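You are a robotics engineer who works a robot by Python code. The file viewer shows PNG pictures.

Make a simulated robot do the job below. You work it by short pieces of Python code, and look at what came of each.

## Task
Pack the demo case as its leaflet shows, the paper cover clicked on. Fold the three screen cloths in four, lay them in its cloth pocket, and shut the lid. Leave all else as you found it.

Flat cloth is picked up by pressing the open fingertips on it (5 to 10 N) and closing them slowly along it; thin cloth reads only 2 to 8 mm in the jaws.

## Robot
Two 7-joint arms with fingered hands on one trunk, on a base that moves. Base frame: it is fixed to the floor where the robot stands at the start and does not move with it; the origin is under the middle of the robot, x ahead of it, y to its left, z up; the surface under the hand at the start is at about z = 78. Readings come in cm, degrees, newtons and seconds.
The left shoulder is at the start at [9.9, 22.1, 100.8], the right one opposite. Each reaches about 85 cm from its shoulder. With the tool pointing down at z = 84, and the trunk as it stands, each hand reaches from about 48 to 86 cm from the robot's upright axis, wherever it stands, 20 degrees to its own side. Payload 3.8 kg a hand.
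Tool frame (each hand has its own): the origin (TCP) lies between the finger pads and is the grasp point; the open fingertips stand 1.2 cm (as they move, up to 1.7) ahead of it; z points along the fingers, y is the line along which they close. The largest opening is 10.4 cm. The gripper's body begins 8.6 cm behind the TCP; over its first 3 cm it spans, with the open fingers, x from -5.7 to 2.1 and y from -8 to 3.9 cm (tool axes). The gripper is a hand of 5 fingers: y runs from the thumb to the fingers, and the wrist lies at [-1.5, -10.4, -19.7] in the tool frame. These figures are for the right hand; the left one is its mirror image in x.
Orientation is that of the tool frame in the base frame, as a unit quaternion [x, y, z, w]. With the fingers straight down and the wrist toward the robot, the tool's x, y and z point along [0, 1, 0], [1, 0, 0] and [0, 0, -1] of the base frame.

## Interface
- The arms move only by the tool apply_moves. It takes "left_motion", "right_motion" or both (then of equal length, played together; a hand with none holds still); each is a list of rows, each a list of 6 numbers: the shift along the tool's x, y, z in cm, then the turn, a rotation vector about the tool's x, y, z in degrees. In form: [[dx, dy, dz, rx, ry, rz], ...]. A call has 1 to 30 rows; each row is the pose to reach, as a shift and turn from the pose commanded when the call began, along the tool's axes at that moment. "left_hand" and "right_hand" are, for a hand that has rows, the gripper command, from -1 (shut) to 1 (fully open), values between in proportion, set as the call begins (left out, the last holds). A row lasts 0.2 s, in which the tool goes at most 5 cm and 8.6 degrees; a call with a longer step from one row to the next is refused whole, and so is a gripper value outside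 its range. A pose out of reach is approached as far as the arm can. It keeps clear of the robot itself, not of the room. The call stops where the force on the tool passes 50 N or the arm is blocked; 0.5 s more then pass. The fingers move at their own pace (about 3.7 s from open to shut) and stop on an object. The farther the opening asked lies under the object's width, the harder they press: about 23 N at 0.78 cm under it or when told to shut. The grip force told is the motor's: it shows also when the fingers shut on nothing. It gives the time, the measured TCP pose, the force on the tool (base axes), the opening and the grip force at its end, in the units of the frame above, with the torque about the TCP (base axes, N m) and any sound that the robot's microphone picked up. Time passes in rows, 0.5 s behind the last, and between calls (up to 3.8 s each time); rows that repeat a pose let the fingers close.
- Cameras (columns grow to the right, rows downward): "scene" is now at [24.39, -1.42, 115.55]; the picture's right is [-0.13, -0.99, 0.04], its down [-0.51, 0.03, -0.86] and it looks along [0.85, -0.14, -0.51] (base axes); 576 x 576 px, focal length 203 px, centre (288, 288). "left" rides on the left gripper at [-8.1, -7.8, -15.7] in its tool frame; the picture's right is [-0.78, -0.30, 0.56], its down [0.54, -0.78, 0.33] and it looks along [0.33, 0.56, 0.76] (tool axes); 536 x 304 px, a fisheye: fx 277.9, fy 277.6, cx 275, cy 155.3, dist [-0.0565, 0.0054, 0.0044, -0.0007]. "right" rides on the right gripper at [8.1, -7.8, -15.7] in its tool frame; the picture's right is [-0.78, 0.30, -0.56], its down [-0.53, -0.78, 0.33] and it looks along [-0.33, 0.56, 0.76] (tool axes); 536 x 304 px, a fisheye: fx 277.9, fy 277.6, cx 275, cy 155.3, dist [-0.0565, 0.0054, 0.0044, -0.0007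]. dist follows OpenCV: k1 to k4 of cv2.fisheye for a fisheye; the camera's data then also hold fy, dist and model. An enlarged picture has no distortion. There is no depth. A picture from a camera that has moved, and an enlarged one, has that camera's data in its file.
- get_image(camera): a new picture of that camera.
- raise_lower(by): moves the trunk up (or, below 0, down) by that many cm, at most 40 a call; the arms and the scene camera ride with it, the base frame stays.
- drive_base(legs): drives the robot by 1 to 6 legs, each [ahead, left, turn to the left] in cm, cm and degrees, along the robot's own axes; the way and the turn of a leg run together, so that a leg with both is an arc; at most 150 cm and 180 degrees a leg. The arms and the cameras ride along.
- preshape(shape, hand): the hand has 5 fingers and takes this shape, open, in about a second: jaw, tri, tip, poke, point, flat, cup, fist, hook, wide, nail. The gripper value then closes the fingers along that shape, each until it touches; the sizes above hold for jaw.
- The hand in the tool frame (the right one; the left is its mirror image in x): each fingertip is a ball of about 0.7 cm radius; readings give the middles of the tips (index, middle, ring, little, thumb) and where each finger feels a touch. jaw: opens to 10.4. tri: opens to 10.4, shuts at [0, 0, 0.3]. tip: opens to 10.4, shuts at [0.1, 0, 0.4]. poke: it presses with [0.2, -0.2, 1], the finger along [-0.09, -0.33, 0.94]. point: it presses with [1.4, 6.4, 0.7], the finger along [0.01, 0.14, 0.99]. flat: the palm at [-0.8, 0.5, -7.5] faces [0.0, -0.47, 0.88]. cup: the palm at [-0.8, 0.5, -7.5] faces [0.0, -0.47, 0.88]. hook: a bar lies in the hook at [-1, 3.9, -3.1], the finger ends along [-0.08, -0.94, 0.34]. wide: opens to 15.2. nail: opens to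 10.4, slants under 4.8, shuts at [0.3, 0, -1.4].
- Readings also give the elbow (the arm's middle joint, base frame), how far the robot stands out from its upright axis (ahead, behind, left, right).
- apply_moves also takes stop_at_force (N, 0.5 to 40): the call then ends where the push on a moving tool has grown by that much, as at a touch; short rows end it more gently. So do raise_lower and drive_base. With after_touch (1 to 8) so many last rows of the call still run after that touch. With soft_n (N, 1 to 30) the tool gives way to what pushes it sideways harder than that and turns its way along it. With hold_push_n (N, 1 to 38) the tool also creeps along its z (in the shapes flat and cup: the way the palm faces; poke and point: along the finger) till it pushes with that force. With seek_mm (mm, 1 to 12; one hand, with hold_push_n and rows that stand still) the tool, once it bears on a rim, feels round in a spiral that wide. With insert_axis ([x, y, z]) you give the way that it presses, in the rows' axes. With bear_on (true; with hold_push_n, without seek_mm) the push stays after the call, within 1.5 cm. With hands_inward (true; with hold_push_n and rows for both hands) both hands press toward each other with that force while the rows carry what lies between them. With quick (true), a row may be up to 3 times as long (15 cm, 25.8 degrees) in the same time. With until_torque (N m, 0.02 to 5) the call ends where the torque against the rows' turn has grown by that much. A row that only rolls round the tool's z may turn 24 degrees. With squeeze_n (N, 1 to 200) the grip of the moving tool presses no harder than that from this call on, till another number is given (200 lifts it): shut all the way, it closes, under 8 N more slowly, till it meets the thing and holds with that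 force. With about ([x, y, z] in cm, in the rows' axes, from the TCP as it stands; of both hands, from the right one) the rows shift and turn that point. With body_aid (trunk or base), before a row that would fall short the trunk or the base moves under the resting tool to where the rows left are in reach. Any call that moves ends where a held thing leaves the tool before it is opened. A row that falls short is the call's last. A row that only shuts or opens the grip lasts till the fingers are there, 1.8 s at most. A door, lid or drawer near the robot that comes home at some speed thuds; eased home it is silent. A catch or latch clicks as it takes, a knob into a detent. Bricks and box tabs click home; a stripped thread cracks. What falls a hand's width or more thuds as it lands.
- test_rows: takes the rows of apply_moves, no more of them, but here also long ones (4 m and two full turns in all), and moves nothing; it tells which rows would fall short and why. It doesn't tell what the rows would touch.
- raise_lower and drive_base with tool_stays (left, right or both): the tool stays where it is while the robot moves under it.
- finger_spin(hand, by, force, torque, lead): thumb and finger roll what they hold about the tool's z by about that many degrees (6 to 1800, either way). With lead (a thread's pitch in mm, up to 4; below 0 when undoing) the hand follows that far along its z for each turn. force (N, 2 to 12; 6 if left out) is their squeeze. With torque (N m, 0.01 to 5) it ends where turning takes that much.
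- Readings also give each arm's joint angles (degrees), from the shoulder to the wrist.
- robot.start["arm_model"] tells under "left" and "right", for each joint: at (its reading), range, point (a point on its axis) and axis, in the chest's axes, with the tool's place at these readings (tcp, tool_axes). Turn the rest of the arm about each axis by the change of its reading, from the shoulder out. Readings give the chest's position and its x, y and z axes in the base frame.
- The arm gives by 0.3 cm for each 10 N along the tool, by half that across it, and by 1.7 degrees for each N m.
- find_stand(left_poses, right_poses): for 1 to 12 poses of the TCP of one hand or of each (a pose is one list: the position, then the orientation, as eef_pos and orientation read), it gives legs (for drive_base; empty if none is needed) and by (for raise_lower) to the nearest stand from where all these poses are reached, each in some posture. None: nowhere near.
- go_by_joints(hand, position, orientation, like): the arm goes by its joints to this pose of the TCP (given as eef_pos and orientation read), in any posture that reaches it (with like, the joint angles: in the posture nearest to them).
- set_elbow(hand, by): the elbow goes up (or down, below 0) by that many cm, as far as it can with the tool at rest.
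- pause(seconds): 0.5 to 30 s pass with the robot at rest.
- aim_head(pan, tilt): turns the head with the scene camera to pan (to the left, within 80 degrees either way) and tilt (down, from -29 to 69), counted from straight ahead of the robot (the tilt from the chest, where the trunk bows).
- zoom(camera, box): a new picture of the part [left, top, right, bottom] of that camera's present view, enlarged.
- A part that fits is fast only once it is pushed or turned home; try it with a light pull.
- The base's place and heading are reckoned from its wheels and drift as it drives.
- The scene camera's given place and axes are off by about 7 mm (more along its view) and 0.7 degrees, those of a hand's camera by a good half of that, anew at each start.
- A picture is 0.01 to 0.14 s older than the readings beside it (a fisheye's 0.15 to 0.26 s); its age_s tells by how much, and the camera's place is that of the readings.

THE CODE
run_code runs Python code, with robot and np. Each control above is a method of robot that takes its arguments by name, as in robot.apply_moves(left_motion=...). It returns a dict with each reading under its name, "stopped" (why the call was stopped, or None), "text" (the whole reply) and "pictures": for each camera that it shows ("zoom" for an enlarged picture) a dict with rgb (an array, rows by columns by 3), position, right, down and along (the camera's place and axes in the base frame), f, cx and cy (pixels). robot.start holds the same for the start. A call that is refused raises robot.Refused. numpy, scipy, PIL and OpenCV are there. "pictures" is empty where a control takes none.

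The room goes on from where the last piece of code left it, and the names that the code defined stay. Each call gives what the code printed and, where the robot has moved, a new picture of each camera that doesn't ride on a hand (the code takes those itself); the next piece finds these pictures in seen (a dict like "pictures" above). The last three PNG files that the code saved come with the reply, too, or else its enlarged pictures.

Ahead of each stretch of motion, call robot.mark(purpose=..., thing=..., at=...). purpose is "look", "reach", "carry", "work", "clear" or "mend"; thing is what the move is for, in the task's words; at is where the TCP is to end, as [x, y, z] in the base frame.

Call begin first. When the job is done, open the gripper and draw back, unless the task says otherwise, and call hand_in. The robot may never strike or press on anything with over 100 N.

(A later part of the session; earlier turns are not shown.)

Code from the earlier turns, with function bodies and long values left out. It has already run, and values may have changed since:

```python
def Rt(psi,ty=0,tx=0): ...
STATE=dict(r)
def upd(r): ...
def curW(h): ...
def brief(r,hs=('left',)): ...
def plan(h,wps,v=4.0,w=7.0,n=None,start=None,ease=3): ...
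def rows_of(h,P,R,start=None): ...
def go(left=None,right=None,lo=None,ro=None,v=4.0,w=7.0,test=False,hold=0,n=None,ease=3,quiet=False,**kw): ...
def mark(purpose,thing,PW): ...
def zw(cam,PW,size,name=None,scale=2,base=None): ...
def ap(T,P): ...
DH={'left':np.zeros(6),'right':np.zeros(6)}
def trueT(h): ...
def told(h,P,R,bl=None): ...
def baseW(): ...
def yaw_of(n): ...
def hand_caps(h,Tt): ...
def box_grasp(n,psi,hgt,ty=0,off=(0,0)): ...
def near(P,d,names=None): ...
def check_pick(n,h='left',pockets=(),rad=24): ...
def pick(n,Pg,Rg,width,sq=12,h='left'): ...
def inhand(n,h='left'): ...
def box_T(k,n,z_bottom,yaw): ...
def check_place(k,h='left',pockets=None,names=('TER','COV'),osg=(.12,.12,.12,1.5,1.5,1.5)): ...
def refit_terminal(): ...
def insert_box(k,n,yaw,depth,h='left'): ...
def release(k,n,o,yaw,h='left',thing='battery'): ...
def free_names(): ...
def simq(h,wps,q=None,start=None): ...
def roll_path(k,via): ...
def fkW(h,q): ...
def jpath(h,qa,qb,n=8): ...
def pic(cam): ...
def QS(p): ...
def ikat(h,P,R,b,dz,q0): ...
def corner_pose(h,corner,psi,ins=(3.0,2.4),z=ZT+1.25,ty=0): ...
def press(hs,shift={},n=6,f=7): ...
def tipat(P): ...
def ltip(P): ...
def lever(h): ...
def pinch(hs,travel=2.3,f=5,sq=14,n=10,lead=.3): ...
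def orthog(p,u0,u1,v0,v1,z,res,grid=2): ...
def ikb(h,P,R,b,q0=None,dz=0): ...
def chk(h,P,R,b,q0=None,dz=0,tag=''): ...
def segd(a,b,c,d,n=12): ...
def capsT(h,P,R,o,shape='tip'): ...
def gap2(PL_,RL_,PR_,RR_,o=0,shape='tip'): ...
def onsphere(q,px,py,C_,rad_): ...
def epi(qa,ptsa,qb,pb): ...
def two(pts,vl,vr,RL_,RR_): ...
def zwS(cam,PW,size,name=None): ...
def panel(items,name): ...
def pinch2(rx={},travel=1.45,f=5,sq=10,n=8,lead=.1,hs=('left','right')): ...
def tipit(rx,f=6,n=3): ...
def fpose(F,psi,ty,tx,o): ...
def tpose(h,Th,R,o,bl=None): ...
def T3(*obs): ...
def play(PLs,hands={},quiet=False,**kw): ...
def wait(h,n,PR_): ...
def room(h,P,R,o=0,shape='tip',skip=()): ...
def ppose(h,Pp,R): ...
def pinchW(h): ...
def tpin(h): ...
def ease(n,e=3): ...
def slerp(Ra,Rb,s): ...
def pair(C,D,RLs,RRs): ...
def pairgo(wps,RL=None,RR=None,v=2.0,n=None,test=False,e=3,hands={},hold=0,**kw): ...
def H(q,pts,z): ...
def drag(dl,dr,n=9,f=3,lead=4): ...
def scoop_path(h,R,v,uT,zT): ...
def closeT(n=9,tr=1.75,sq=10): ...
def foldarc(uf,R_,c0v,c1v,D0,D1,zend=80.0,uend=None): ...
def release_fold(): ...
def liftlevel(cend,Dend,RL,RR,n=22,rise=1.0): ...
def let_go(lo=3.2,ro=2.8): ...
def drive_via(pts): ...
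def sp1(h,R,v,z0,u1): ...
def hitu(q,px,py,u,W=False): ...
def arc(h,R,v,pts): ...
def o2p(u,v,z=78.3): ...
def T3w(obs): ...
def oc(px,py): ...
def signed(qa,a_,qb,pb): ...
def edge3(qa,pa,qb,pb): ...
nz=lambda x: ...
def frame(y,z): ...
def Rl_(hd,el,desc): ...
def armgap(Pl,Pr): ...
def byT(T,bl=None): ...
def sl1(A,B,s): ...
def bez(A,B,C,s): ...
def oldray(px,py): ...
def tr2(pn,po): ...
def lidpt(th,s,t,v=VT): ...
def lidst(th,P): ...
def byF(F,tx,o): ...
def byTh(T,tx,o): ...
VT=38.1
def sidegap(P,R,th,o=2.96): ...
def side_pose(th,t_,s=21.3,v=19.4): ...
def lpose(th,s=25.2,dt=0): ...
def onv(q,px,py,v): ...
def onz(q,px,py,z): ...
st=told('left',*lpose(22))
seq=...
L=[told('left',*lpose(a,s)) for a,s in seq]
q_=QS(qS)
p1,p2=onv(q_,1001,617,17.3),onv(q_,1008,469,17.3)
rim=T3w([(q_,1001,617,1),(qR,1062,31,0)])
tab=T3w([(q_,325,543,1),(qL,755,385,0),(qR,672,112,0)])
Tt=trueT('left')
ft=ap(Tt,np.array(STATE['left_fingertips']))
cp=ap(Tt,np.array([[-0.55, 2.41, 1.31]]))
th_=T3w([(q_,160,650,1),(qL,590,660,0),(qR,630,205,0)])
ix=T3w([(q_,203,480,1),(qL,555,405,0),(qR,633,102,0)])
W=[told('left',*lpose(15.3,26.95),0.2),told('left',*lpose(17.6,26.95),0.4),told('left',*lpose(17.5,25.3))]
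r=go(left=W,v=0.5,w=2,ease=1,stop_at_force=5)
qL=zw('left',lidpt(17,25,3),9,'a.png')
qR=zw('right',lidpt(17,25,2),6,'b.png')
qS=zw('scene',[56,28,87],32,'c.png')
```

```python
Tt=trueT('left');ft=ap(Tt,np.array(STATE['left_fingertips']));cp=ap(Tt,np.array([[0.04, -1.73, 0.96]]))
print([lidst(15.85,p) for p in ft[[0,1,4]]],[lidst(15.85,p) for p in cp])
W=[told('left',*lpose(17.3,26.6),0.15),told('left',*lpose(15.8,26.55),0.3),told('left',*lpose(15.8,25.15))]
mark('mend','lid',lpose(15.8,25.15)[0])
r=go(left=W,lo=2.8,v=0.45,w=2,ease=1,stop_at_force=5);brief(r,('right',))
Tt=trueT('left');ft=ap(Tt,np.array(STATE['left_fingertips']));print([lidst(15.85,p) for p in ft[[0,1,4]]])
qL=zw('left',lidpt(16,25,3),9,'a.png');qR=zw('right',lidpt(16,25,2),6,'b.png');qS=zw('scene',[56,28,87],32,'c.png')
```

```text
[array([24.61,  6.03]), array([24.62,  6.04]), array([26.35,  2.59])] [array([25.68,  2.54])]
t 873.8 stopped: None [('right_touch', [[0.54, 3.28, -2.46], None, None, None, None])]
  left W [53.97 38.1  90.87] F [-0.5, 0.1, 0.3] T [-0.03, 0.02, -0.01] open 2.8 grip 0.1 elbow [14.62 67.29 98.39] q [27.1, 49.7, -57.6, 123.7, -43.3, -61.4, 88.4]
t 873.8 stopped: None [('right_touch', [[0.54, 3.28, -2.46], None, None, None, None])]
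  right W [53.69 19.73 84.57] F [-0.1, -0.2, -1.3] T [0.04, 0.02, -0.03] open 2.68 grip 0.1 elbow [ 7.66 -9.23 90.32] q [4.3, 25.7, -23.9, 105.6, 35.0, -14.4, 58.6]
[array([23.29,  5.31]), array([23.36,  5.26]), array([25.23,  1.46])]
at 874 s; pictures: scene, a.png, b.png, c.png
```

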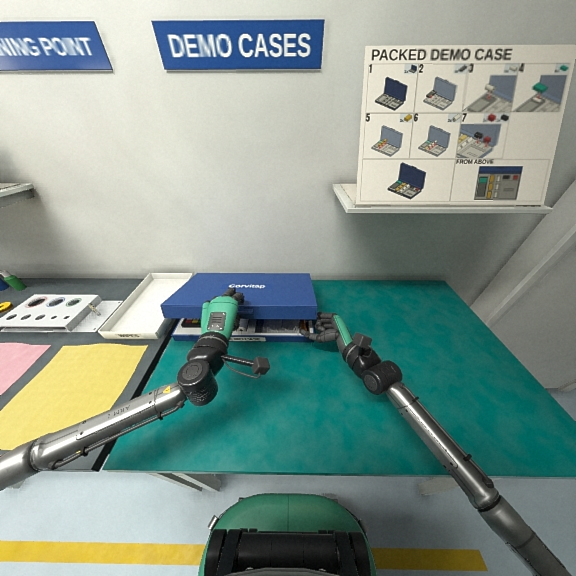

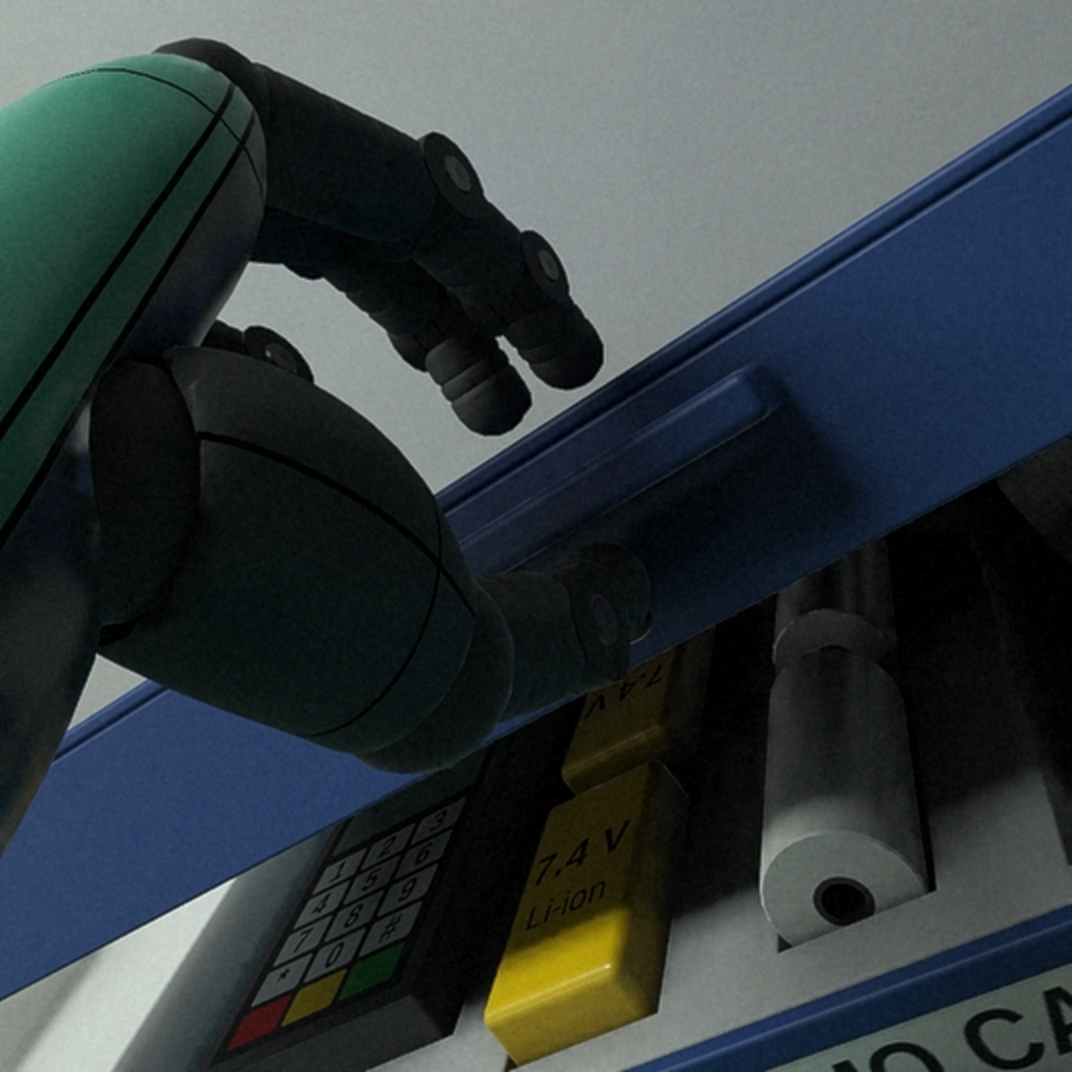

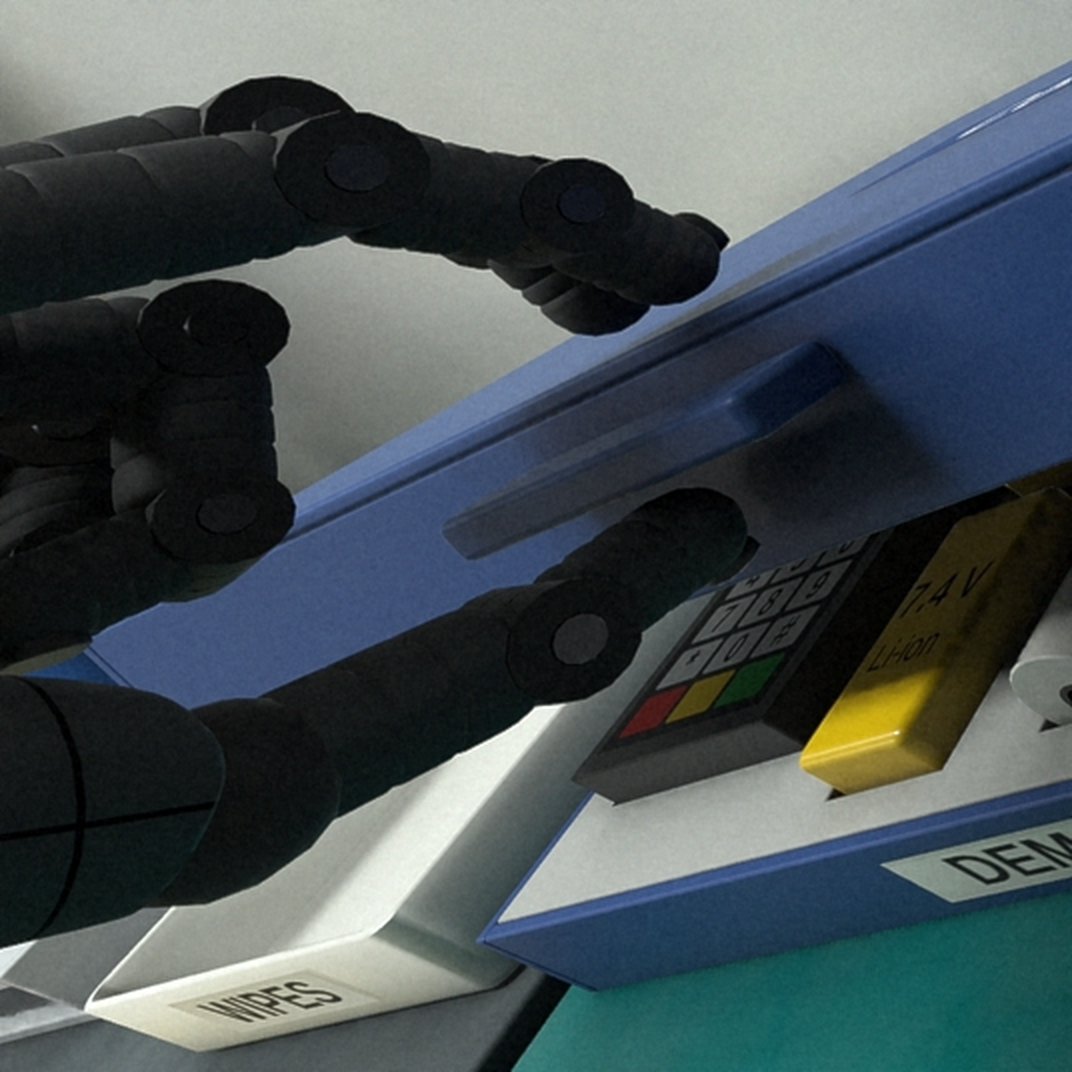

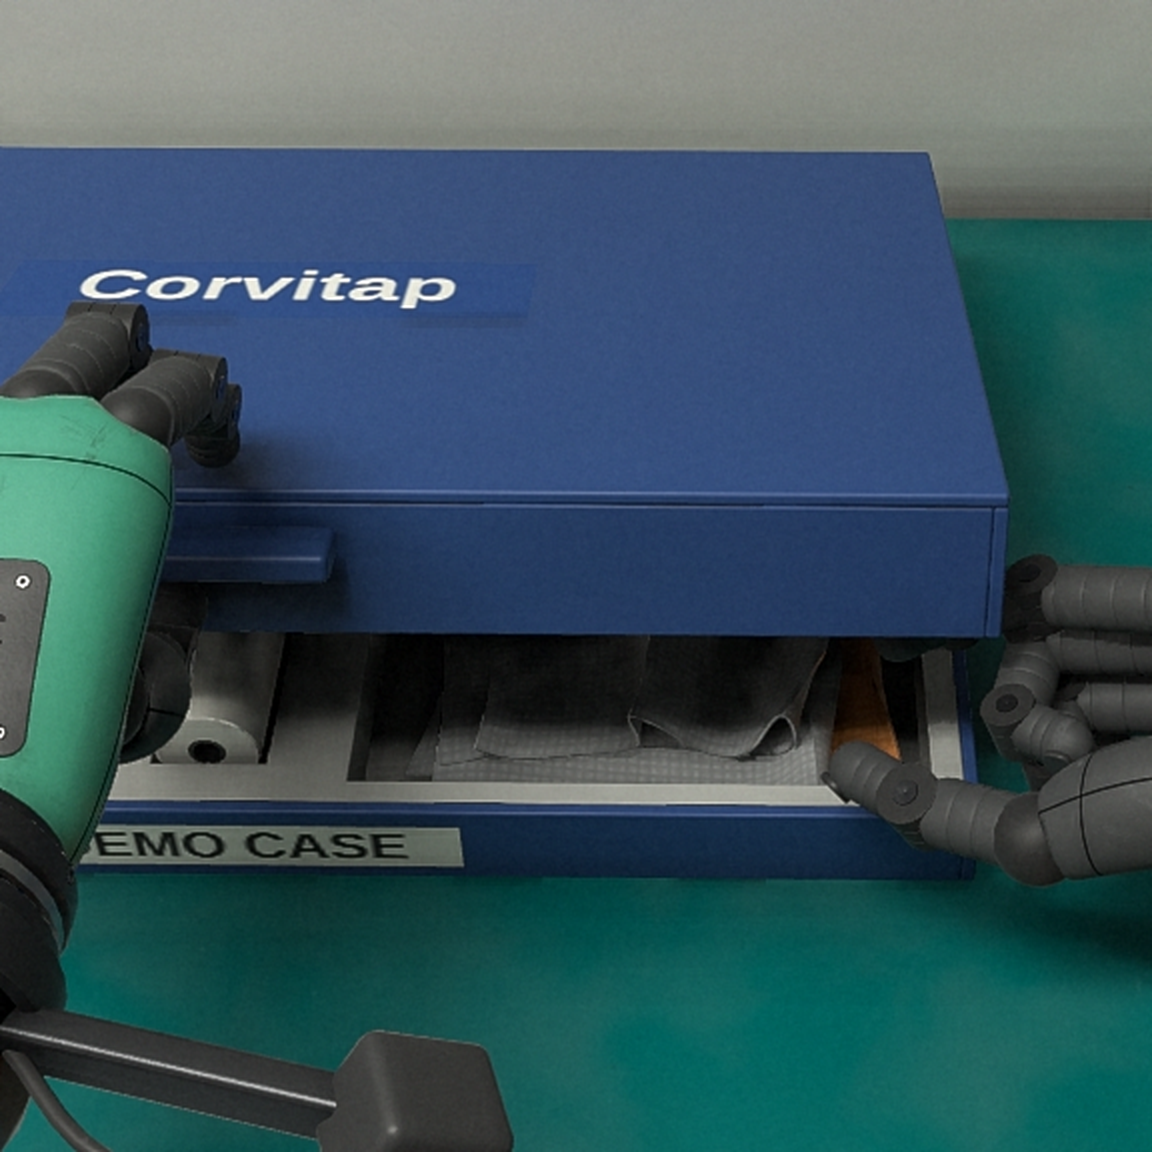

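```python
p,R=curW('right')
Pp=np.array([46.5,6.0,89.0])
W=[(p+[-.2,-1.2,-.35],R,0.5),(p+[-.7,-4.0,-.45],R,1.5),(Pp,R)]
P_,R_=plan('right',W,0.25,5,ease=0);d=np.concatenate([[0],np.cumsum(np.linalg.norm(np.diff(np.vstack([p,P_]),axis=0),axis=1))])[1:]
steps=np.array([.25,.45,.6,.9,1.4,2.0,2.4,2.6,2.4,2.0,1.3,.6]);sN=np.cumsum(steps);sN=sN+ (d[-1]-sN[-1])*(sN/sN[-1])**2
Pr=np.stack([np.interp(sN,d,P_[:,i]) for i in range(3)],1);print(Pr.round(1))
print(min(room('right',a+DH['right'][:3],R,2.96)[0] for a in Pr))
mark('clear','lid',Pp)
r=play({'right':(Pr,np.array([R]*len(Pr)))});brief(r,('left',))
Tt=trueT('left');ft=ap(Tt,np.array(STATE['left_fingertips']));print([lidst(14.6,p) for p in ft[[0,1,4]]])
qL=zw('left',lidpt(15,25,3),9,'a.png');qR=zw('right',lidpt(15,25,2),9,'b.png');qS=zw('scene',[56,28,87],32,'c.png')
```

```text
[[53.7 19.5 84.5]
 [53.6 19.1 84.4]
 [53.5 18.5 84.2]
 [53.3 17.6 84.2]
 [53.  16.2 84.2]
 [52.2 14.5 84.7]
 [51.  12.7 85.6]
 [49.7 10.7 86.6]
 [48.5  8.9 87.5]
 [47.5  7.4 88.3]
 [46.8  6.4 88.8]
 [46.5  6.  89. ]]
2.4
t 876.8 stopped: None [('left_touch', [None, None, None, None, [-0.01, -1.81, -0.48]])]
  right W [46.56  6.06 89.04] F [-0.1, 0.3, -0.1] T [0.04, -0.04, -0.02] open 3.12 grip 0.0 elbow [  2.09 -22.91 102.9 ] q [-20.2, 60.7, -6.9, 121.4, 51.9, 1.6, 67.3]
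t 876.8 stopped: None [('left_touch', [None, None, None, None, [-0.01, -1.81, -0.48]])]
  left W [53.97 38.1  90.84] F [-2.1, -0.1, -1.2] T [-0.03, 0.02, -0.02] open 2.7 grip 0.1 elbow [14.63 67.3  98.29] q [27.1, 49.7, -57.6, 123.6, -43.4, -61.4, 88.4]
[array([23.16,  5.79]), array([23.23,  5.74]), array([25.18,  1.98])]
at 877 s; pictures: scene, a.png, b.png, c.png
```

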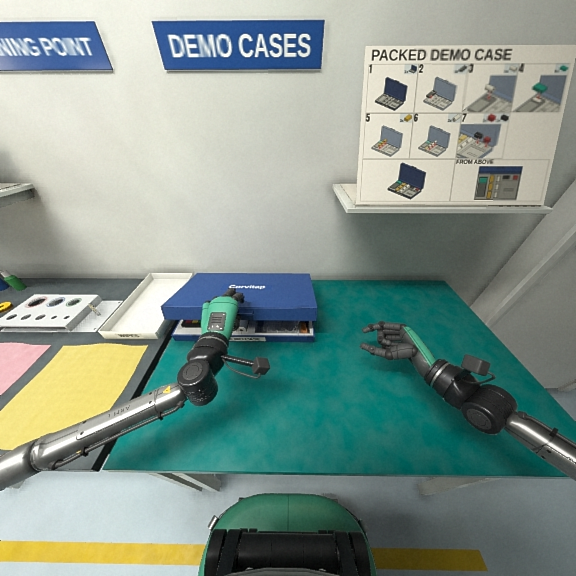

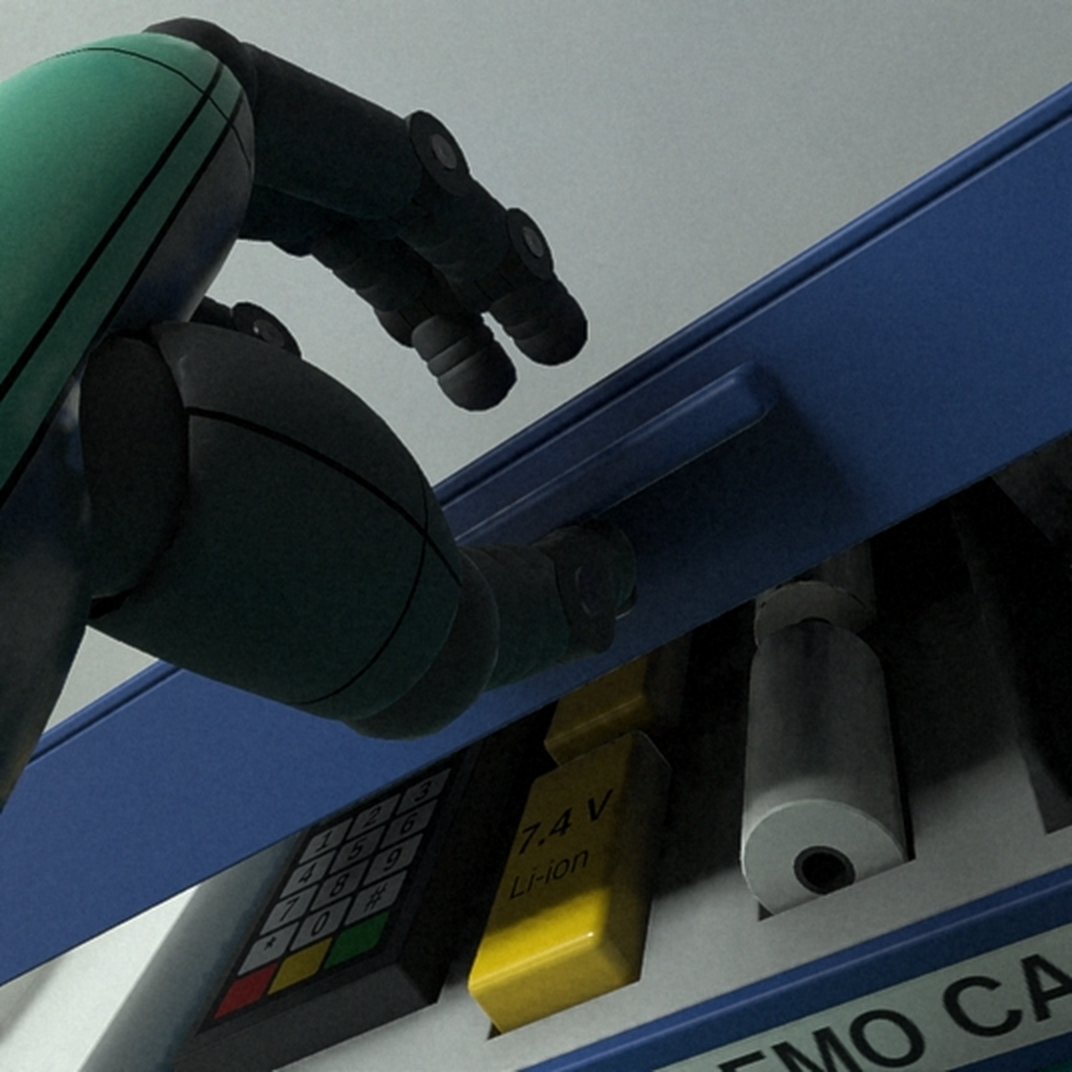

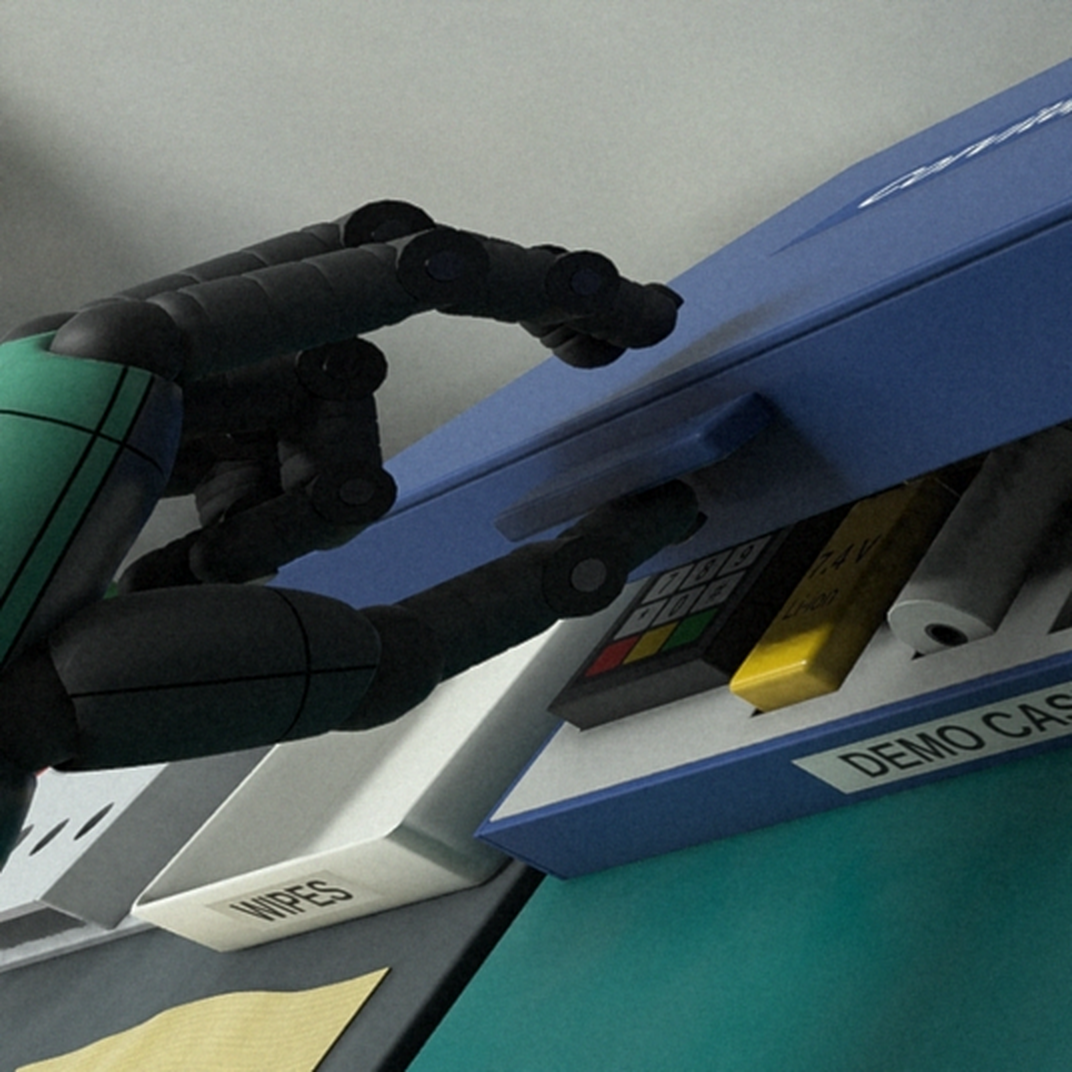

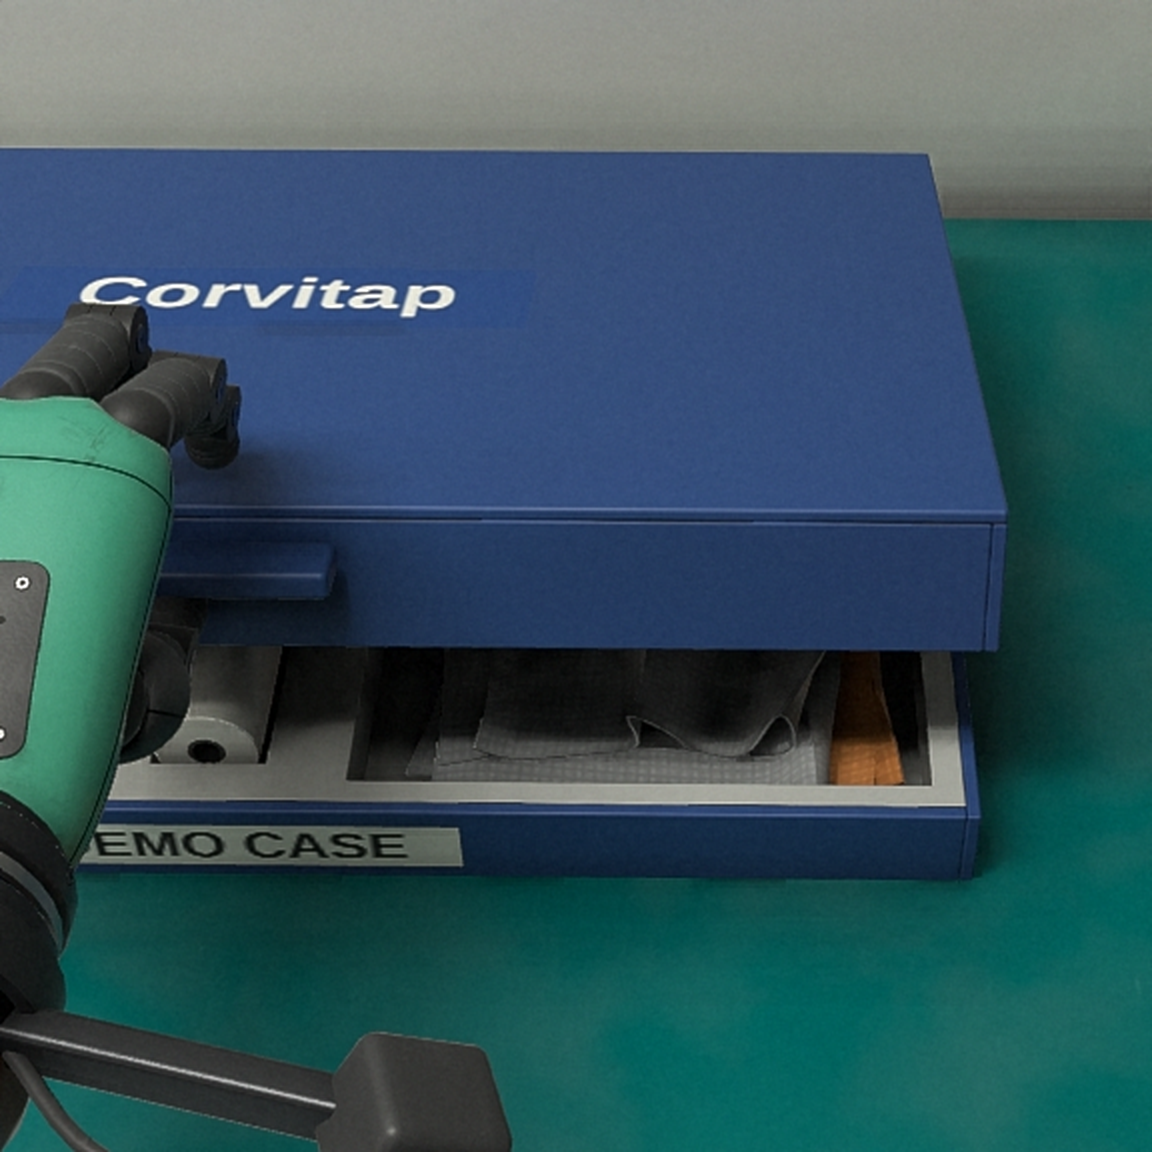

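```python
def lp2(th,s=25.15):
    return byTh(lidpt(th,s,1.85,VT),np.interp(th,[-3,1,15.8],[58,58,49.2]),2.3)
ths=[15.3,14.4,13.2,11.9,10.6,9.3,8.0,6.8,5.7,4.8,4.0,3.3,2.6,1.9,1.2,.5,-.2,-.8,-1.4,-2.0,-2.6]
L=[told('left',*lp2(a)) for a in ths];PL={'left':(np.array([a[0] for a in L]),np.array([a[1] for a in L]))}
P,R=lp2(-2.6);print(room('left',P,R,2.8,'tri'),min(min(a[2],b_[2])-r_ for a,b_,r_ in capsT('left',P,R,2.8,'tri')));chk('left',P,R,baseW())
mark('work','lid',lp2(-1.5)[0])
r=play(PL,stop_at_force=8);print(r['text'][-300:])
Tt=trueT('left');ft=ap(Tt,np.array(STATE['left_fingertips']));print([lidst(0,p) for p in ft[[0,1,4]]])
qL=zw('left',[52.5,32,82],14,'a.png');qR=zw('right',[54,24,82],22,'b.png');qS=zw('scene',[56,28,84],32,'c.png')
```

```text
(0.4, 5, [52.5, 38.0, 81.0]) 80.27175142711188
 l [52.2 38.1 83.5] [ 10.  40. -51. 109. -77. -54. 107.] err 0.01 m 35 elb [ 9. 64. 94.] wr [30. 40. 85.] d 41
t 881.5 stopped: stopped in row 21 (left hand): the force on the tool changed by as much as was asked; the commanded pose now lies on the row's line, as far along as the tool got [('left_touch', [[-0.91, 1.72, 0.66], [0.62, 1.84, 1.07], None, None, None]), ('heard', 'thud')]
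  left W [52.14 38.04 84.29] F [0.1, 0.4, 4.9] T [0.01, -0.02, -0.02] open 2.86 grip 0.1 elbow [12.52 65.75 95.99] q [20.6, 45.8, -63.1, 110.7, -70.9, -61.6, 108.8]
7.72]
chest axes: [[0.9511, 0.2873, -0.1134], [-0.2892, 0.9573, 0.0001], [0.1086, 0.0327, 0.9936]]
head pan, tilt: [0.0, 34.1]
heard: thud
stopped in row 21 (left hand): the force on the tool changed by as much as was asked; the commanded pose now lies on the row's line, as far along as the tool got
[array([23.02,  5.14]), array([23.  ,  5.25]), array([25.38,  1.54])]
at 882 s; pictures: scene, a.png, b.png, c.png
```

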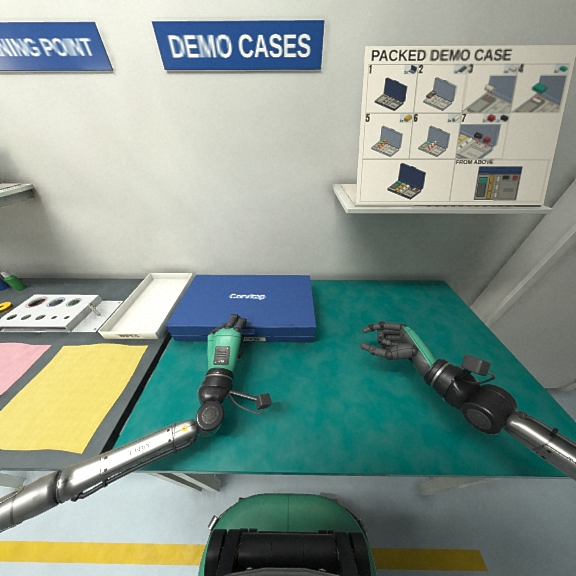

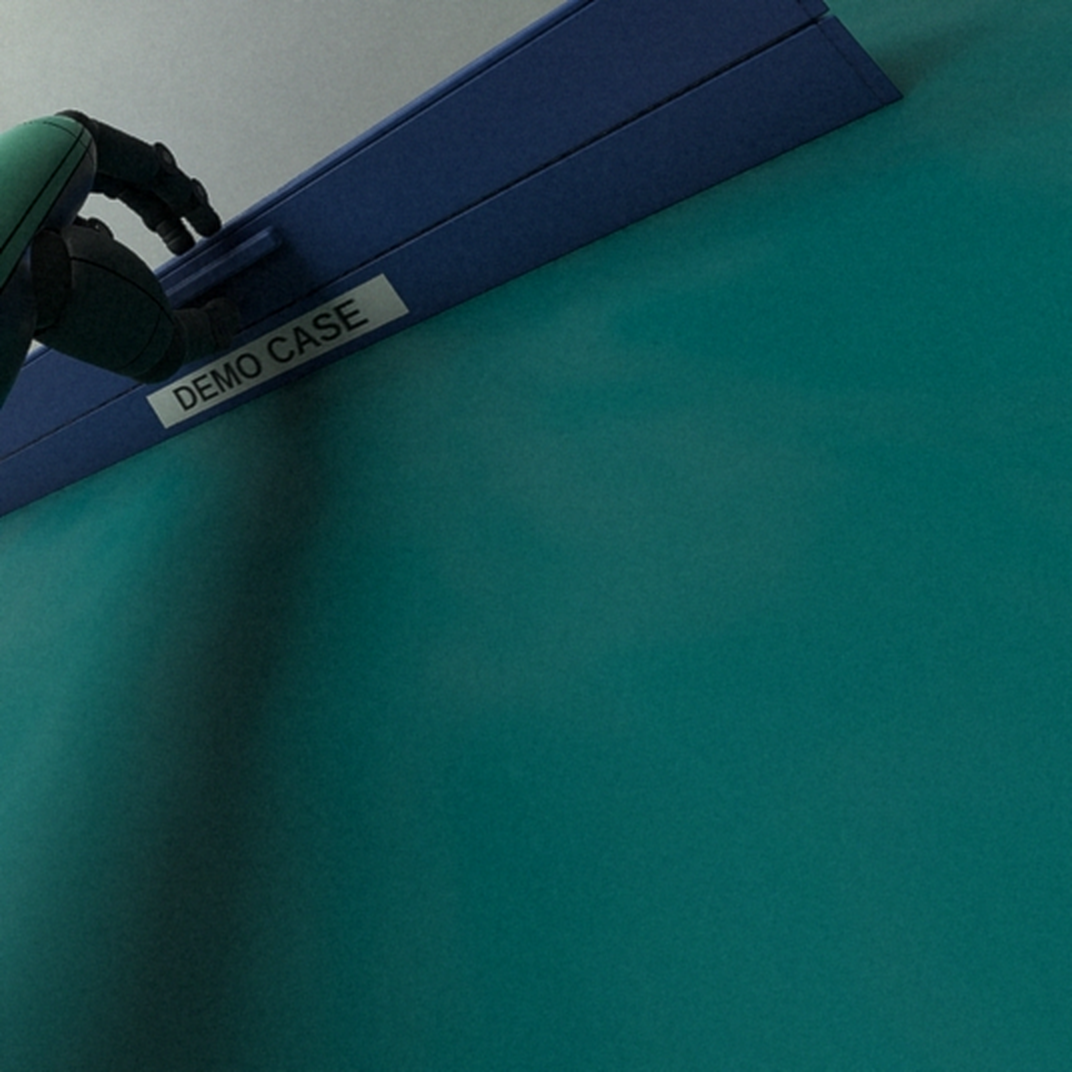

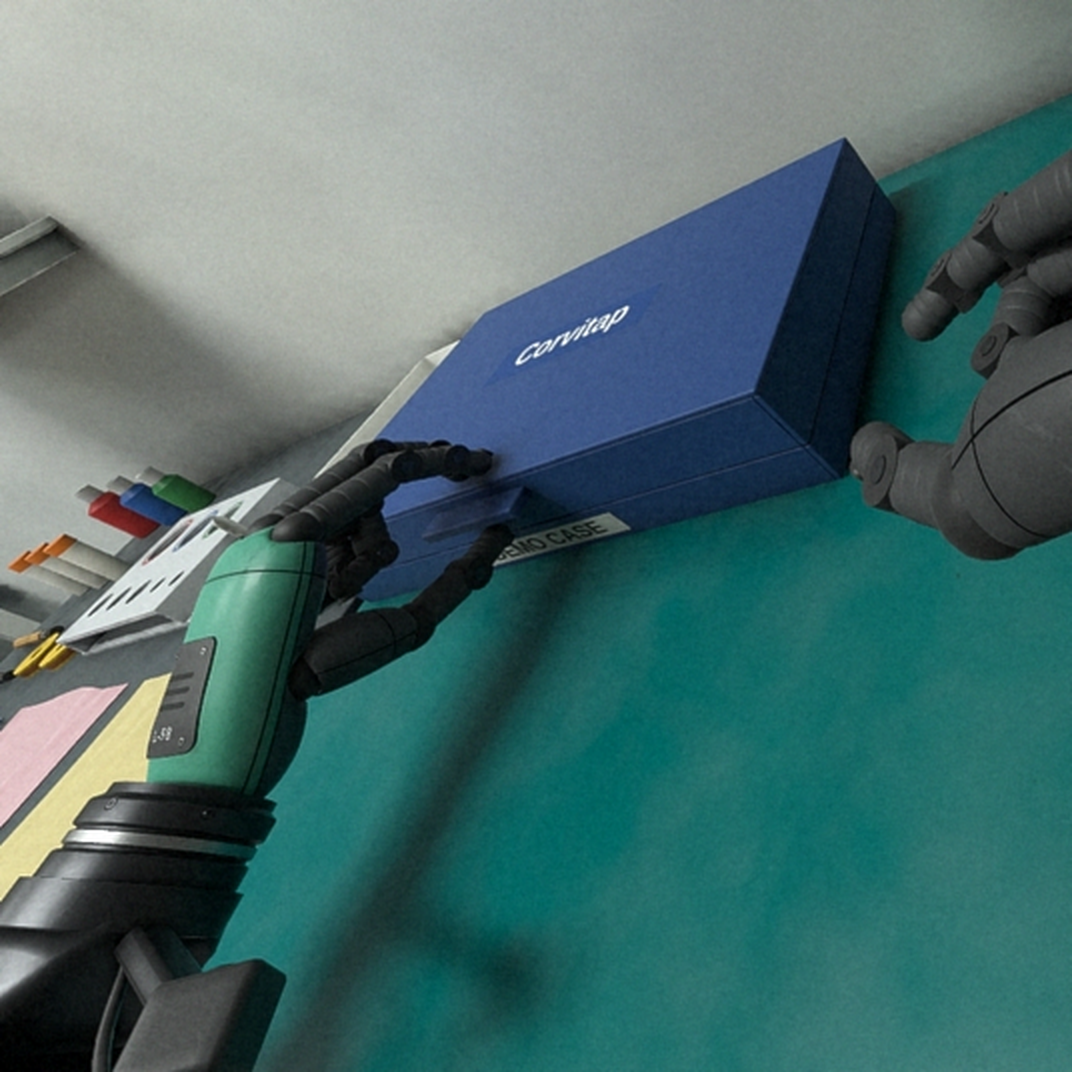

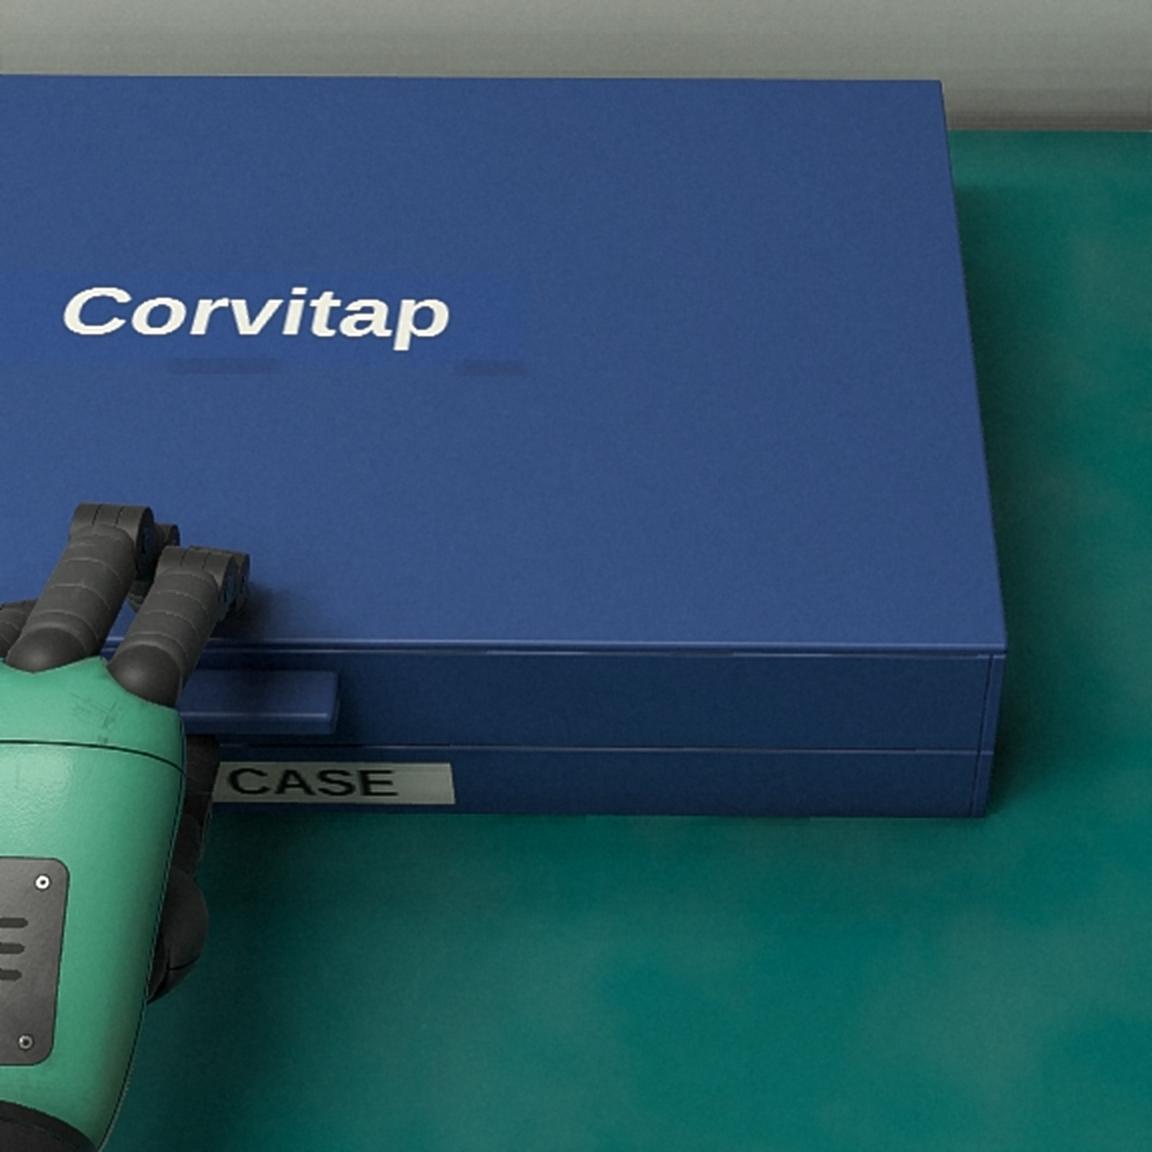

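```python
p,R=curW('left');b=baseW()
Pe=np.array([46.0,41.0,94.0]);Re=Rt(0,0,48)
W=[(p+[-1.0,0,.3],R,0.4),(p+[-4.0,.3,1.2],Rt(0,0,57),2.0),(Pe,Re)]
q=None
for w_ in W: q=chk('left',w_[0],w_[1],b,q);print(room('left',w_[0],w_[1],8,'tri'))
t=go(left=W,v=1.6,w=4,test=True)
mark('clear','lid',Pe)
pr,Rr=curW('right')
PL={'left':plan('left',W,1.5,4,ease=4)};n=len(PL['left'][0]);PL['right']=(np.array([pr]*n),np.array([Rr]*n))
r=play(PL,{'left':8,'right':8})
qS=zw('scene',[62,38,82],62,'a.png');qL=zw('left',[53,34,82],22,'b.png');qR=zw('right',[58,24,82],26,'c.png')
```

```text
l [51.1 38.  84.6] [  9.  42. -51. 113. -76. -55. 106.] err 0.01 m 31 elb [ 9. 64. 94.] wr [29. 40. 86.] d 39
(1.4, 5, [49.0, 38.0, 78.1])
 l [48.1 38.3 85.5] [  0.  42. -45. 119. -77. -53. 102.] err 0.00 m 25 elb [ 5. 65. 94.] wr [26. 40. 87.] d 37
(2.3, 5, [45.8, 38.2, 78.1])
 l [46. 41. 94.] [ -6.  51. -31. 142. -46. -56.  78.] err 0.00 m 2 elb [ 4. 68. 98.] wr [24. 42. 99.] d 26
(11.3, 5, [43.0, 41.0, 78.1])
11 rows: every row is in reach
left 
t 885.0 stopped: None []
  left W [46.12 41.02 93.8 ] F [-0.6, 0.1, 0.2] T [-0.02, 0.01, -0.02] open 7.9 grip 0.0 elbow [ 10.3   72.02 103.4 ] q [18.1, 65.1, -55.2, 141.6, -43.6, -67.6, 91.8]
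  right W [46.34  6.04 89.27] F [0.1, 0.4, -0.1] T [0.04, -0.04, 0.0] open 7.72 grip 0.2 elbow [  1.86 -22.94 103.01] q [-21.2, 60.7, -5.9, 122.0, 51.9, 1.4, 67.3]
at 885 s; pictures: scene, a.png, b.png, c.png
```

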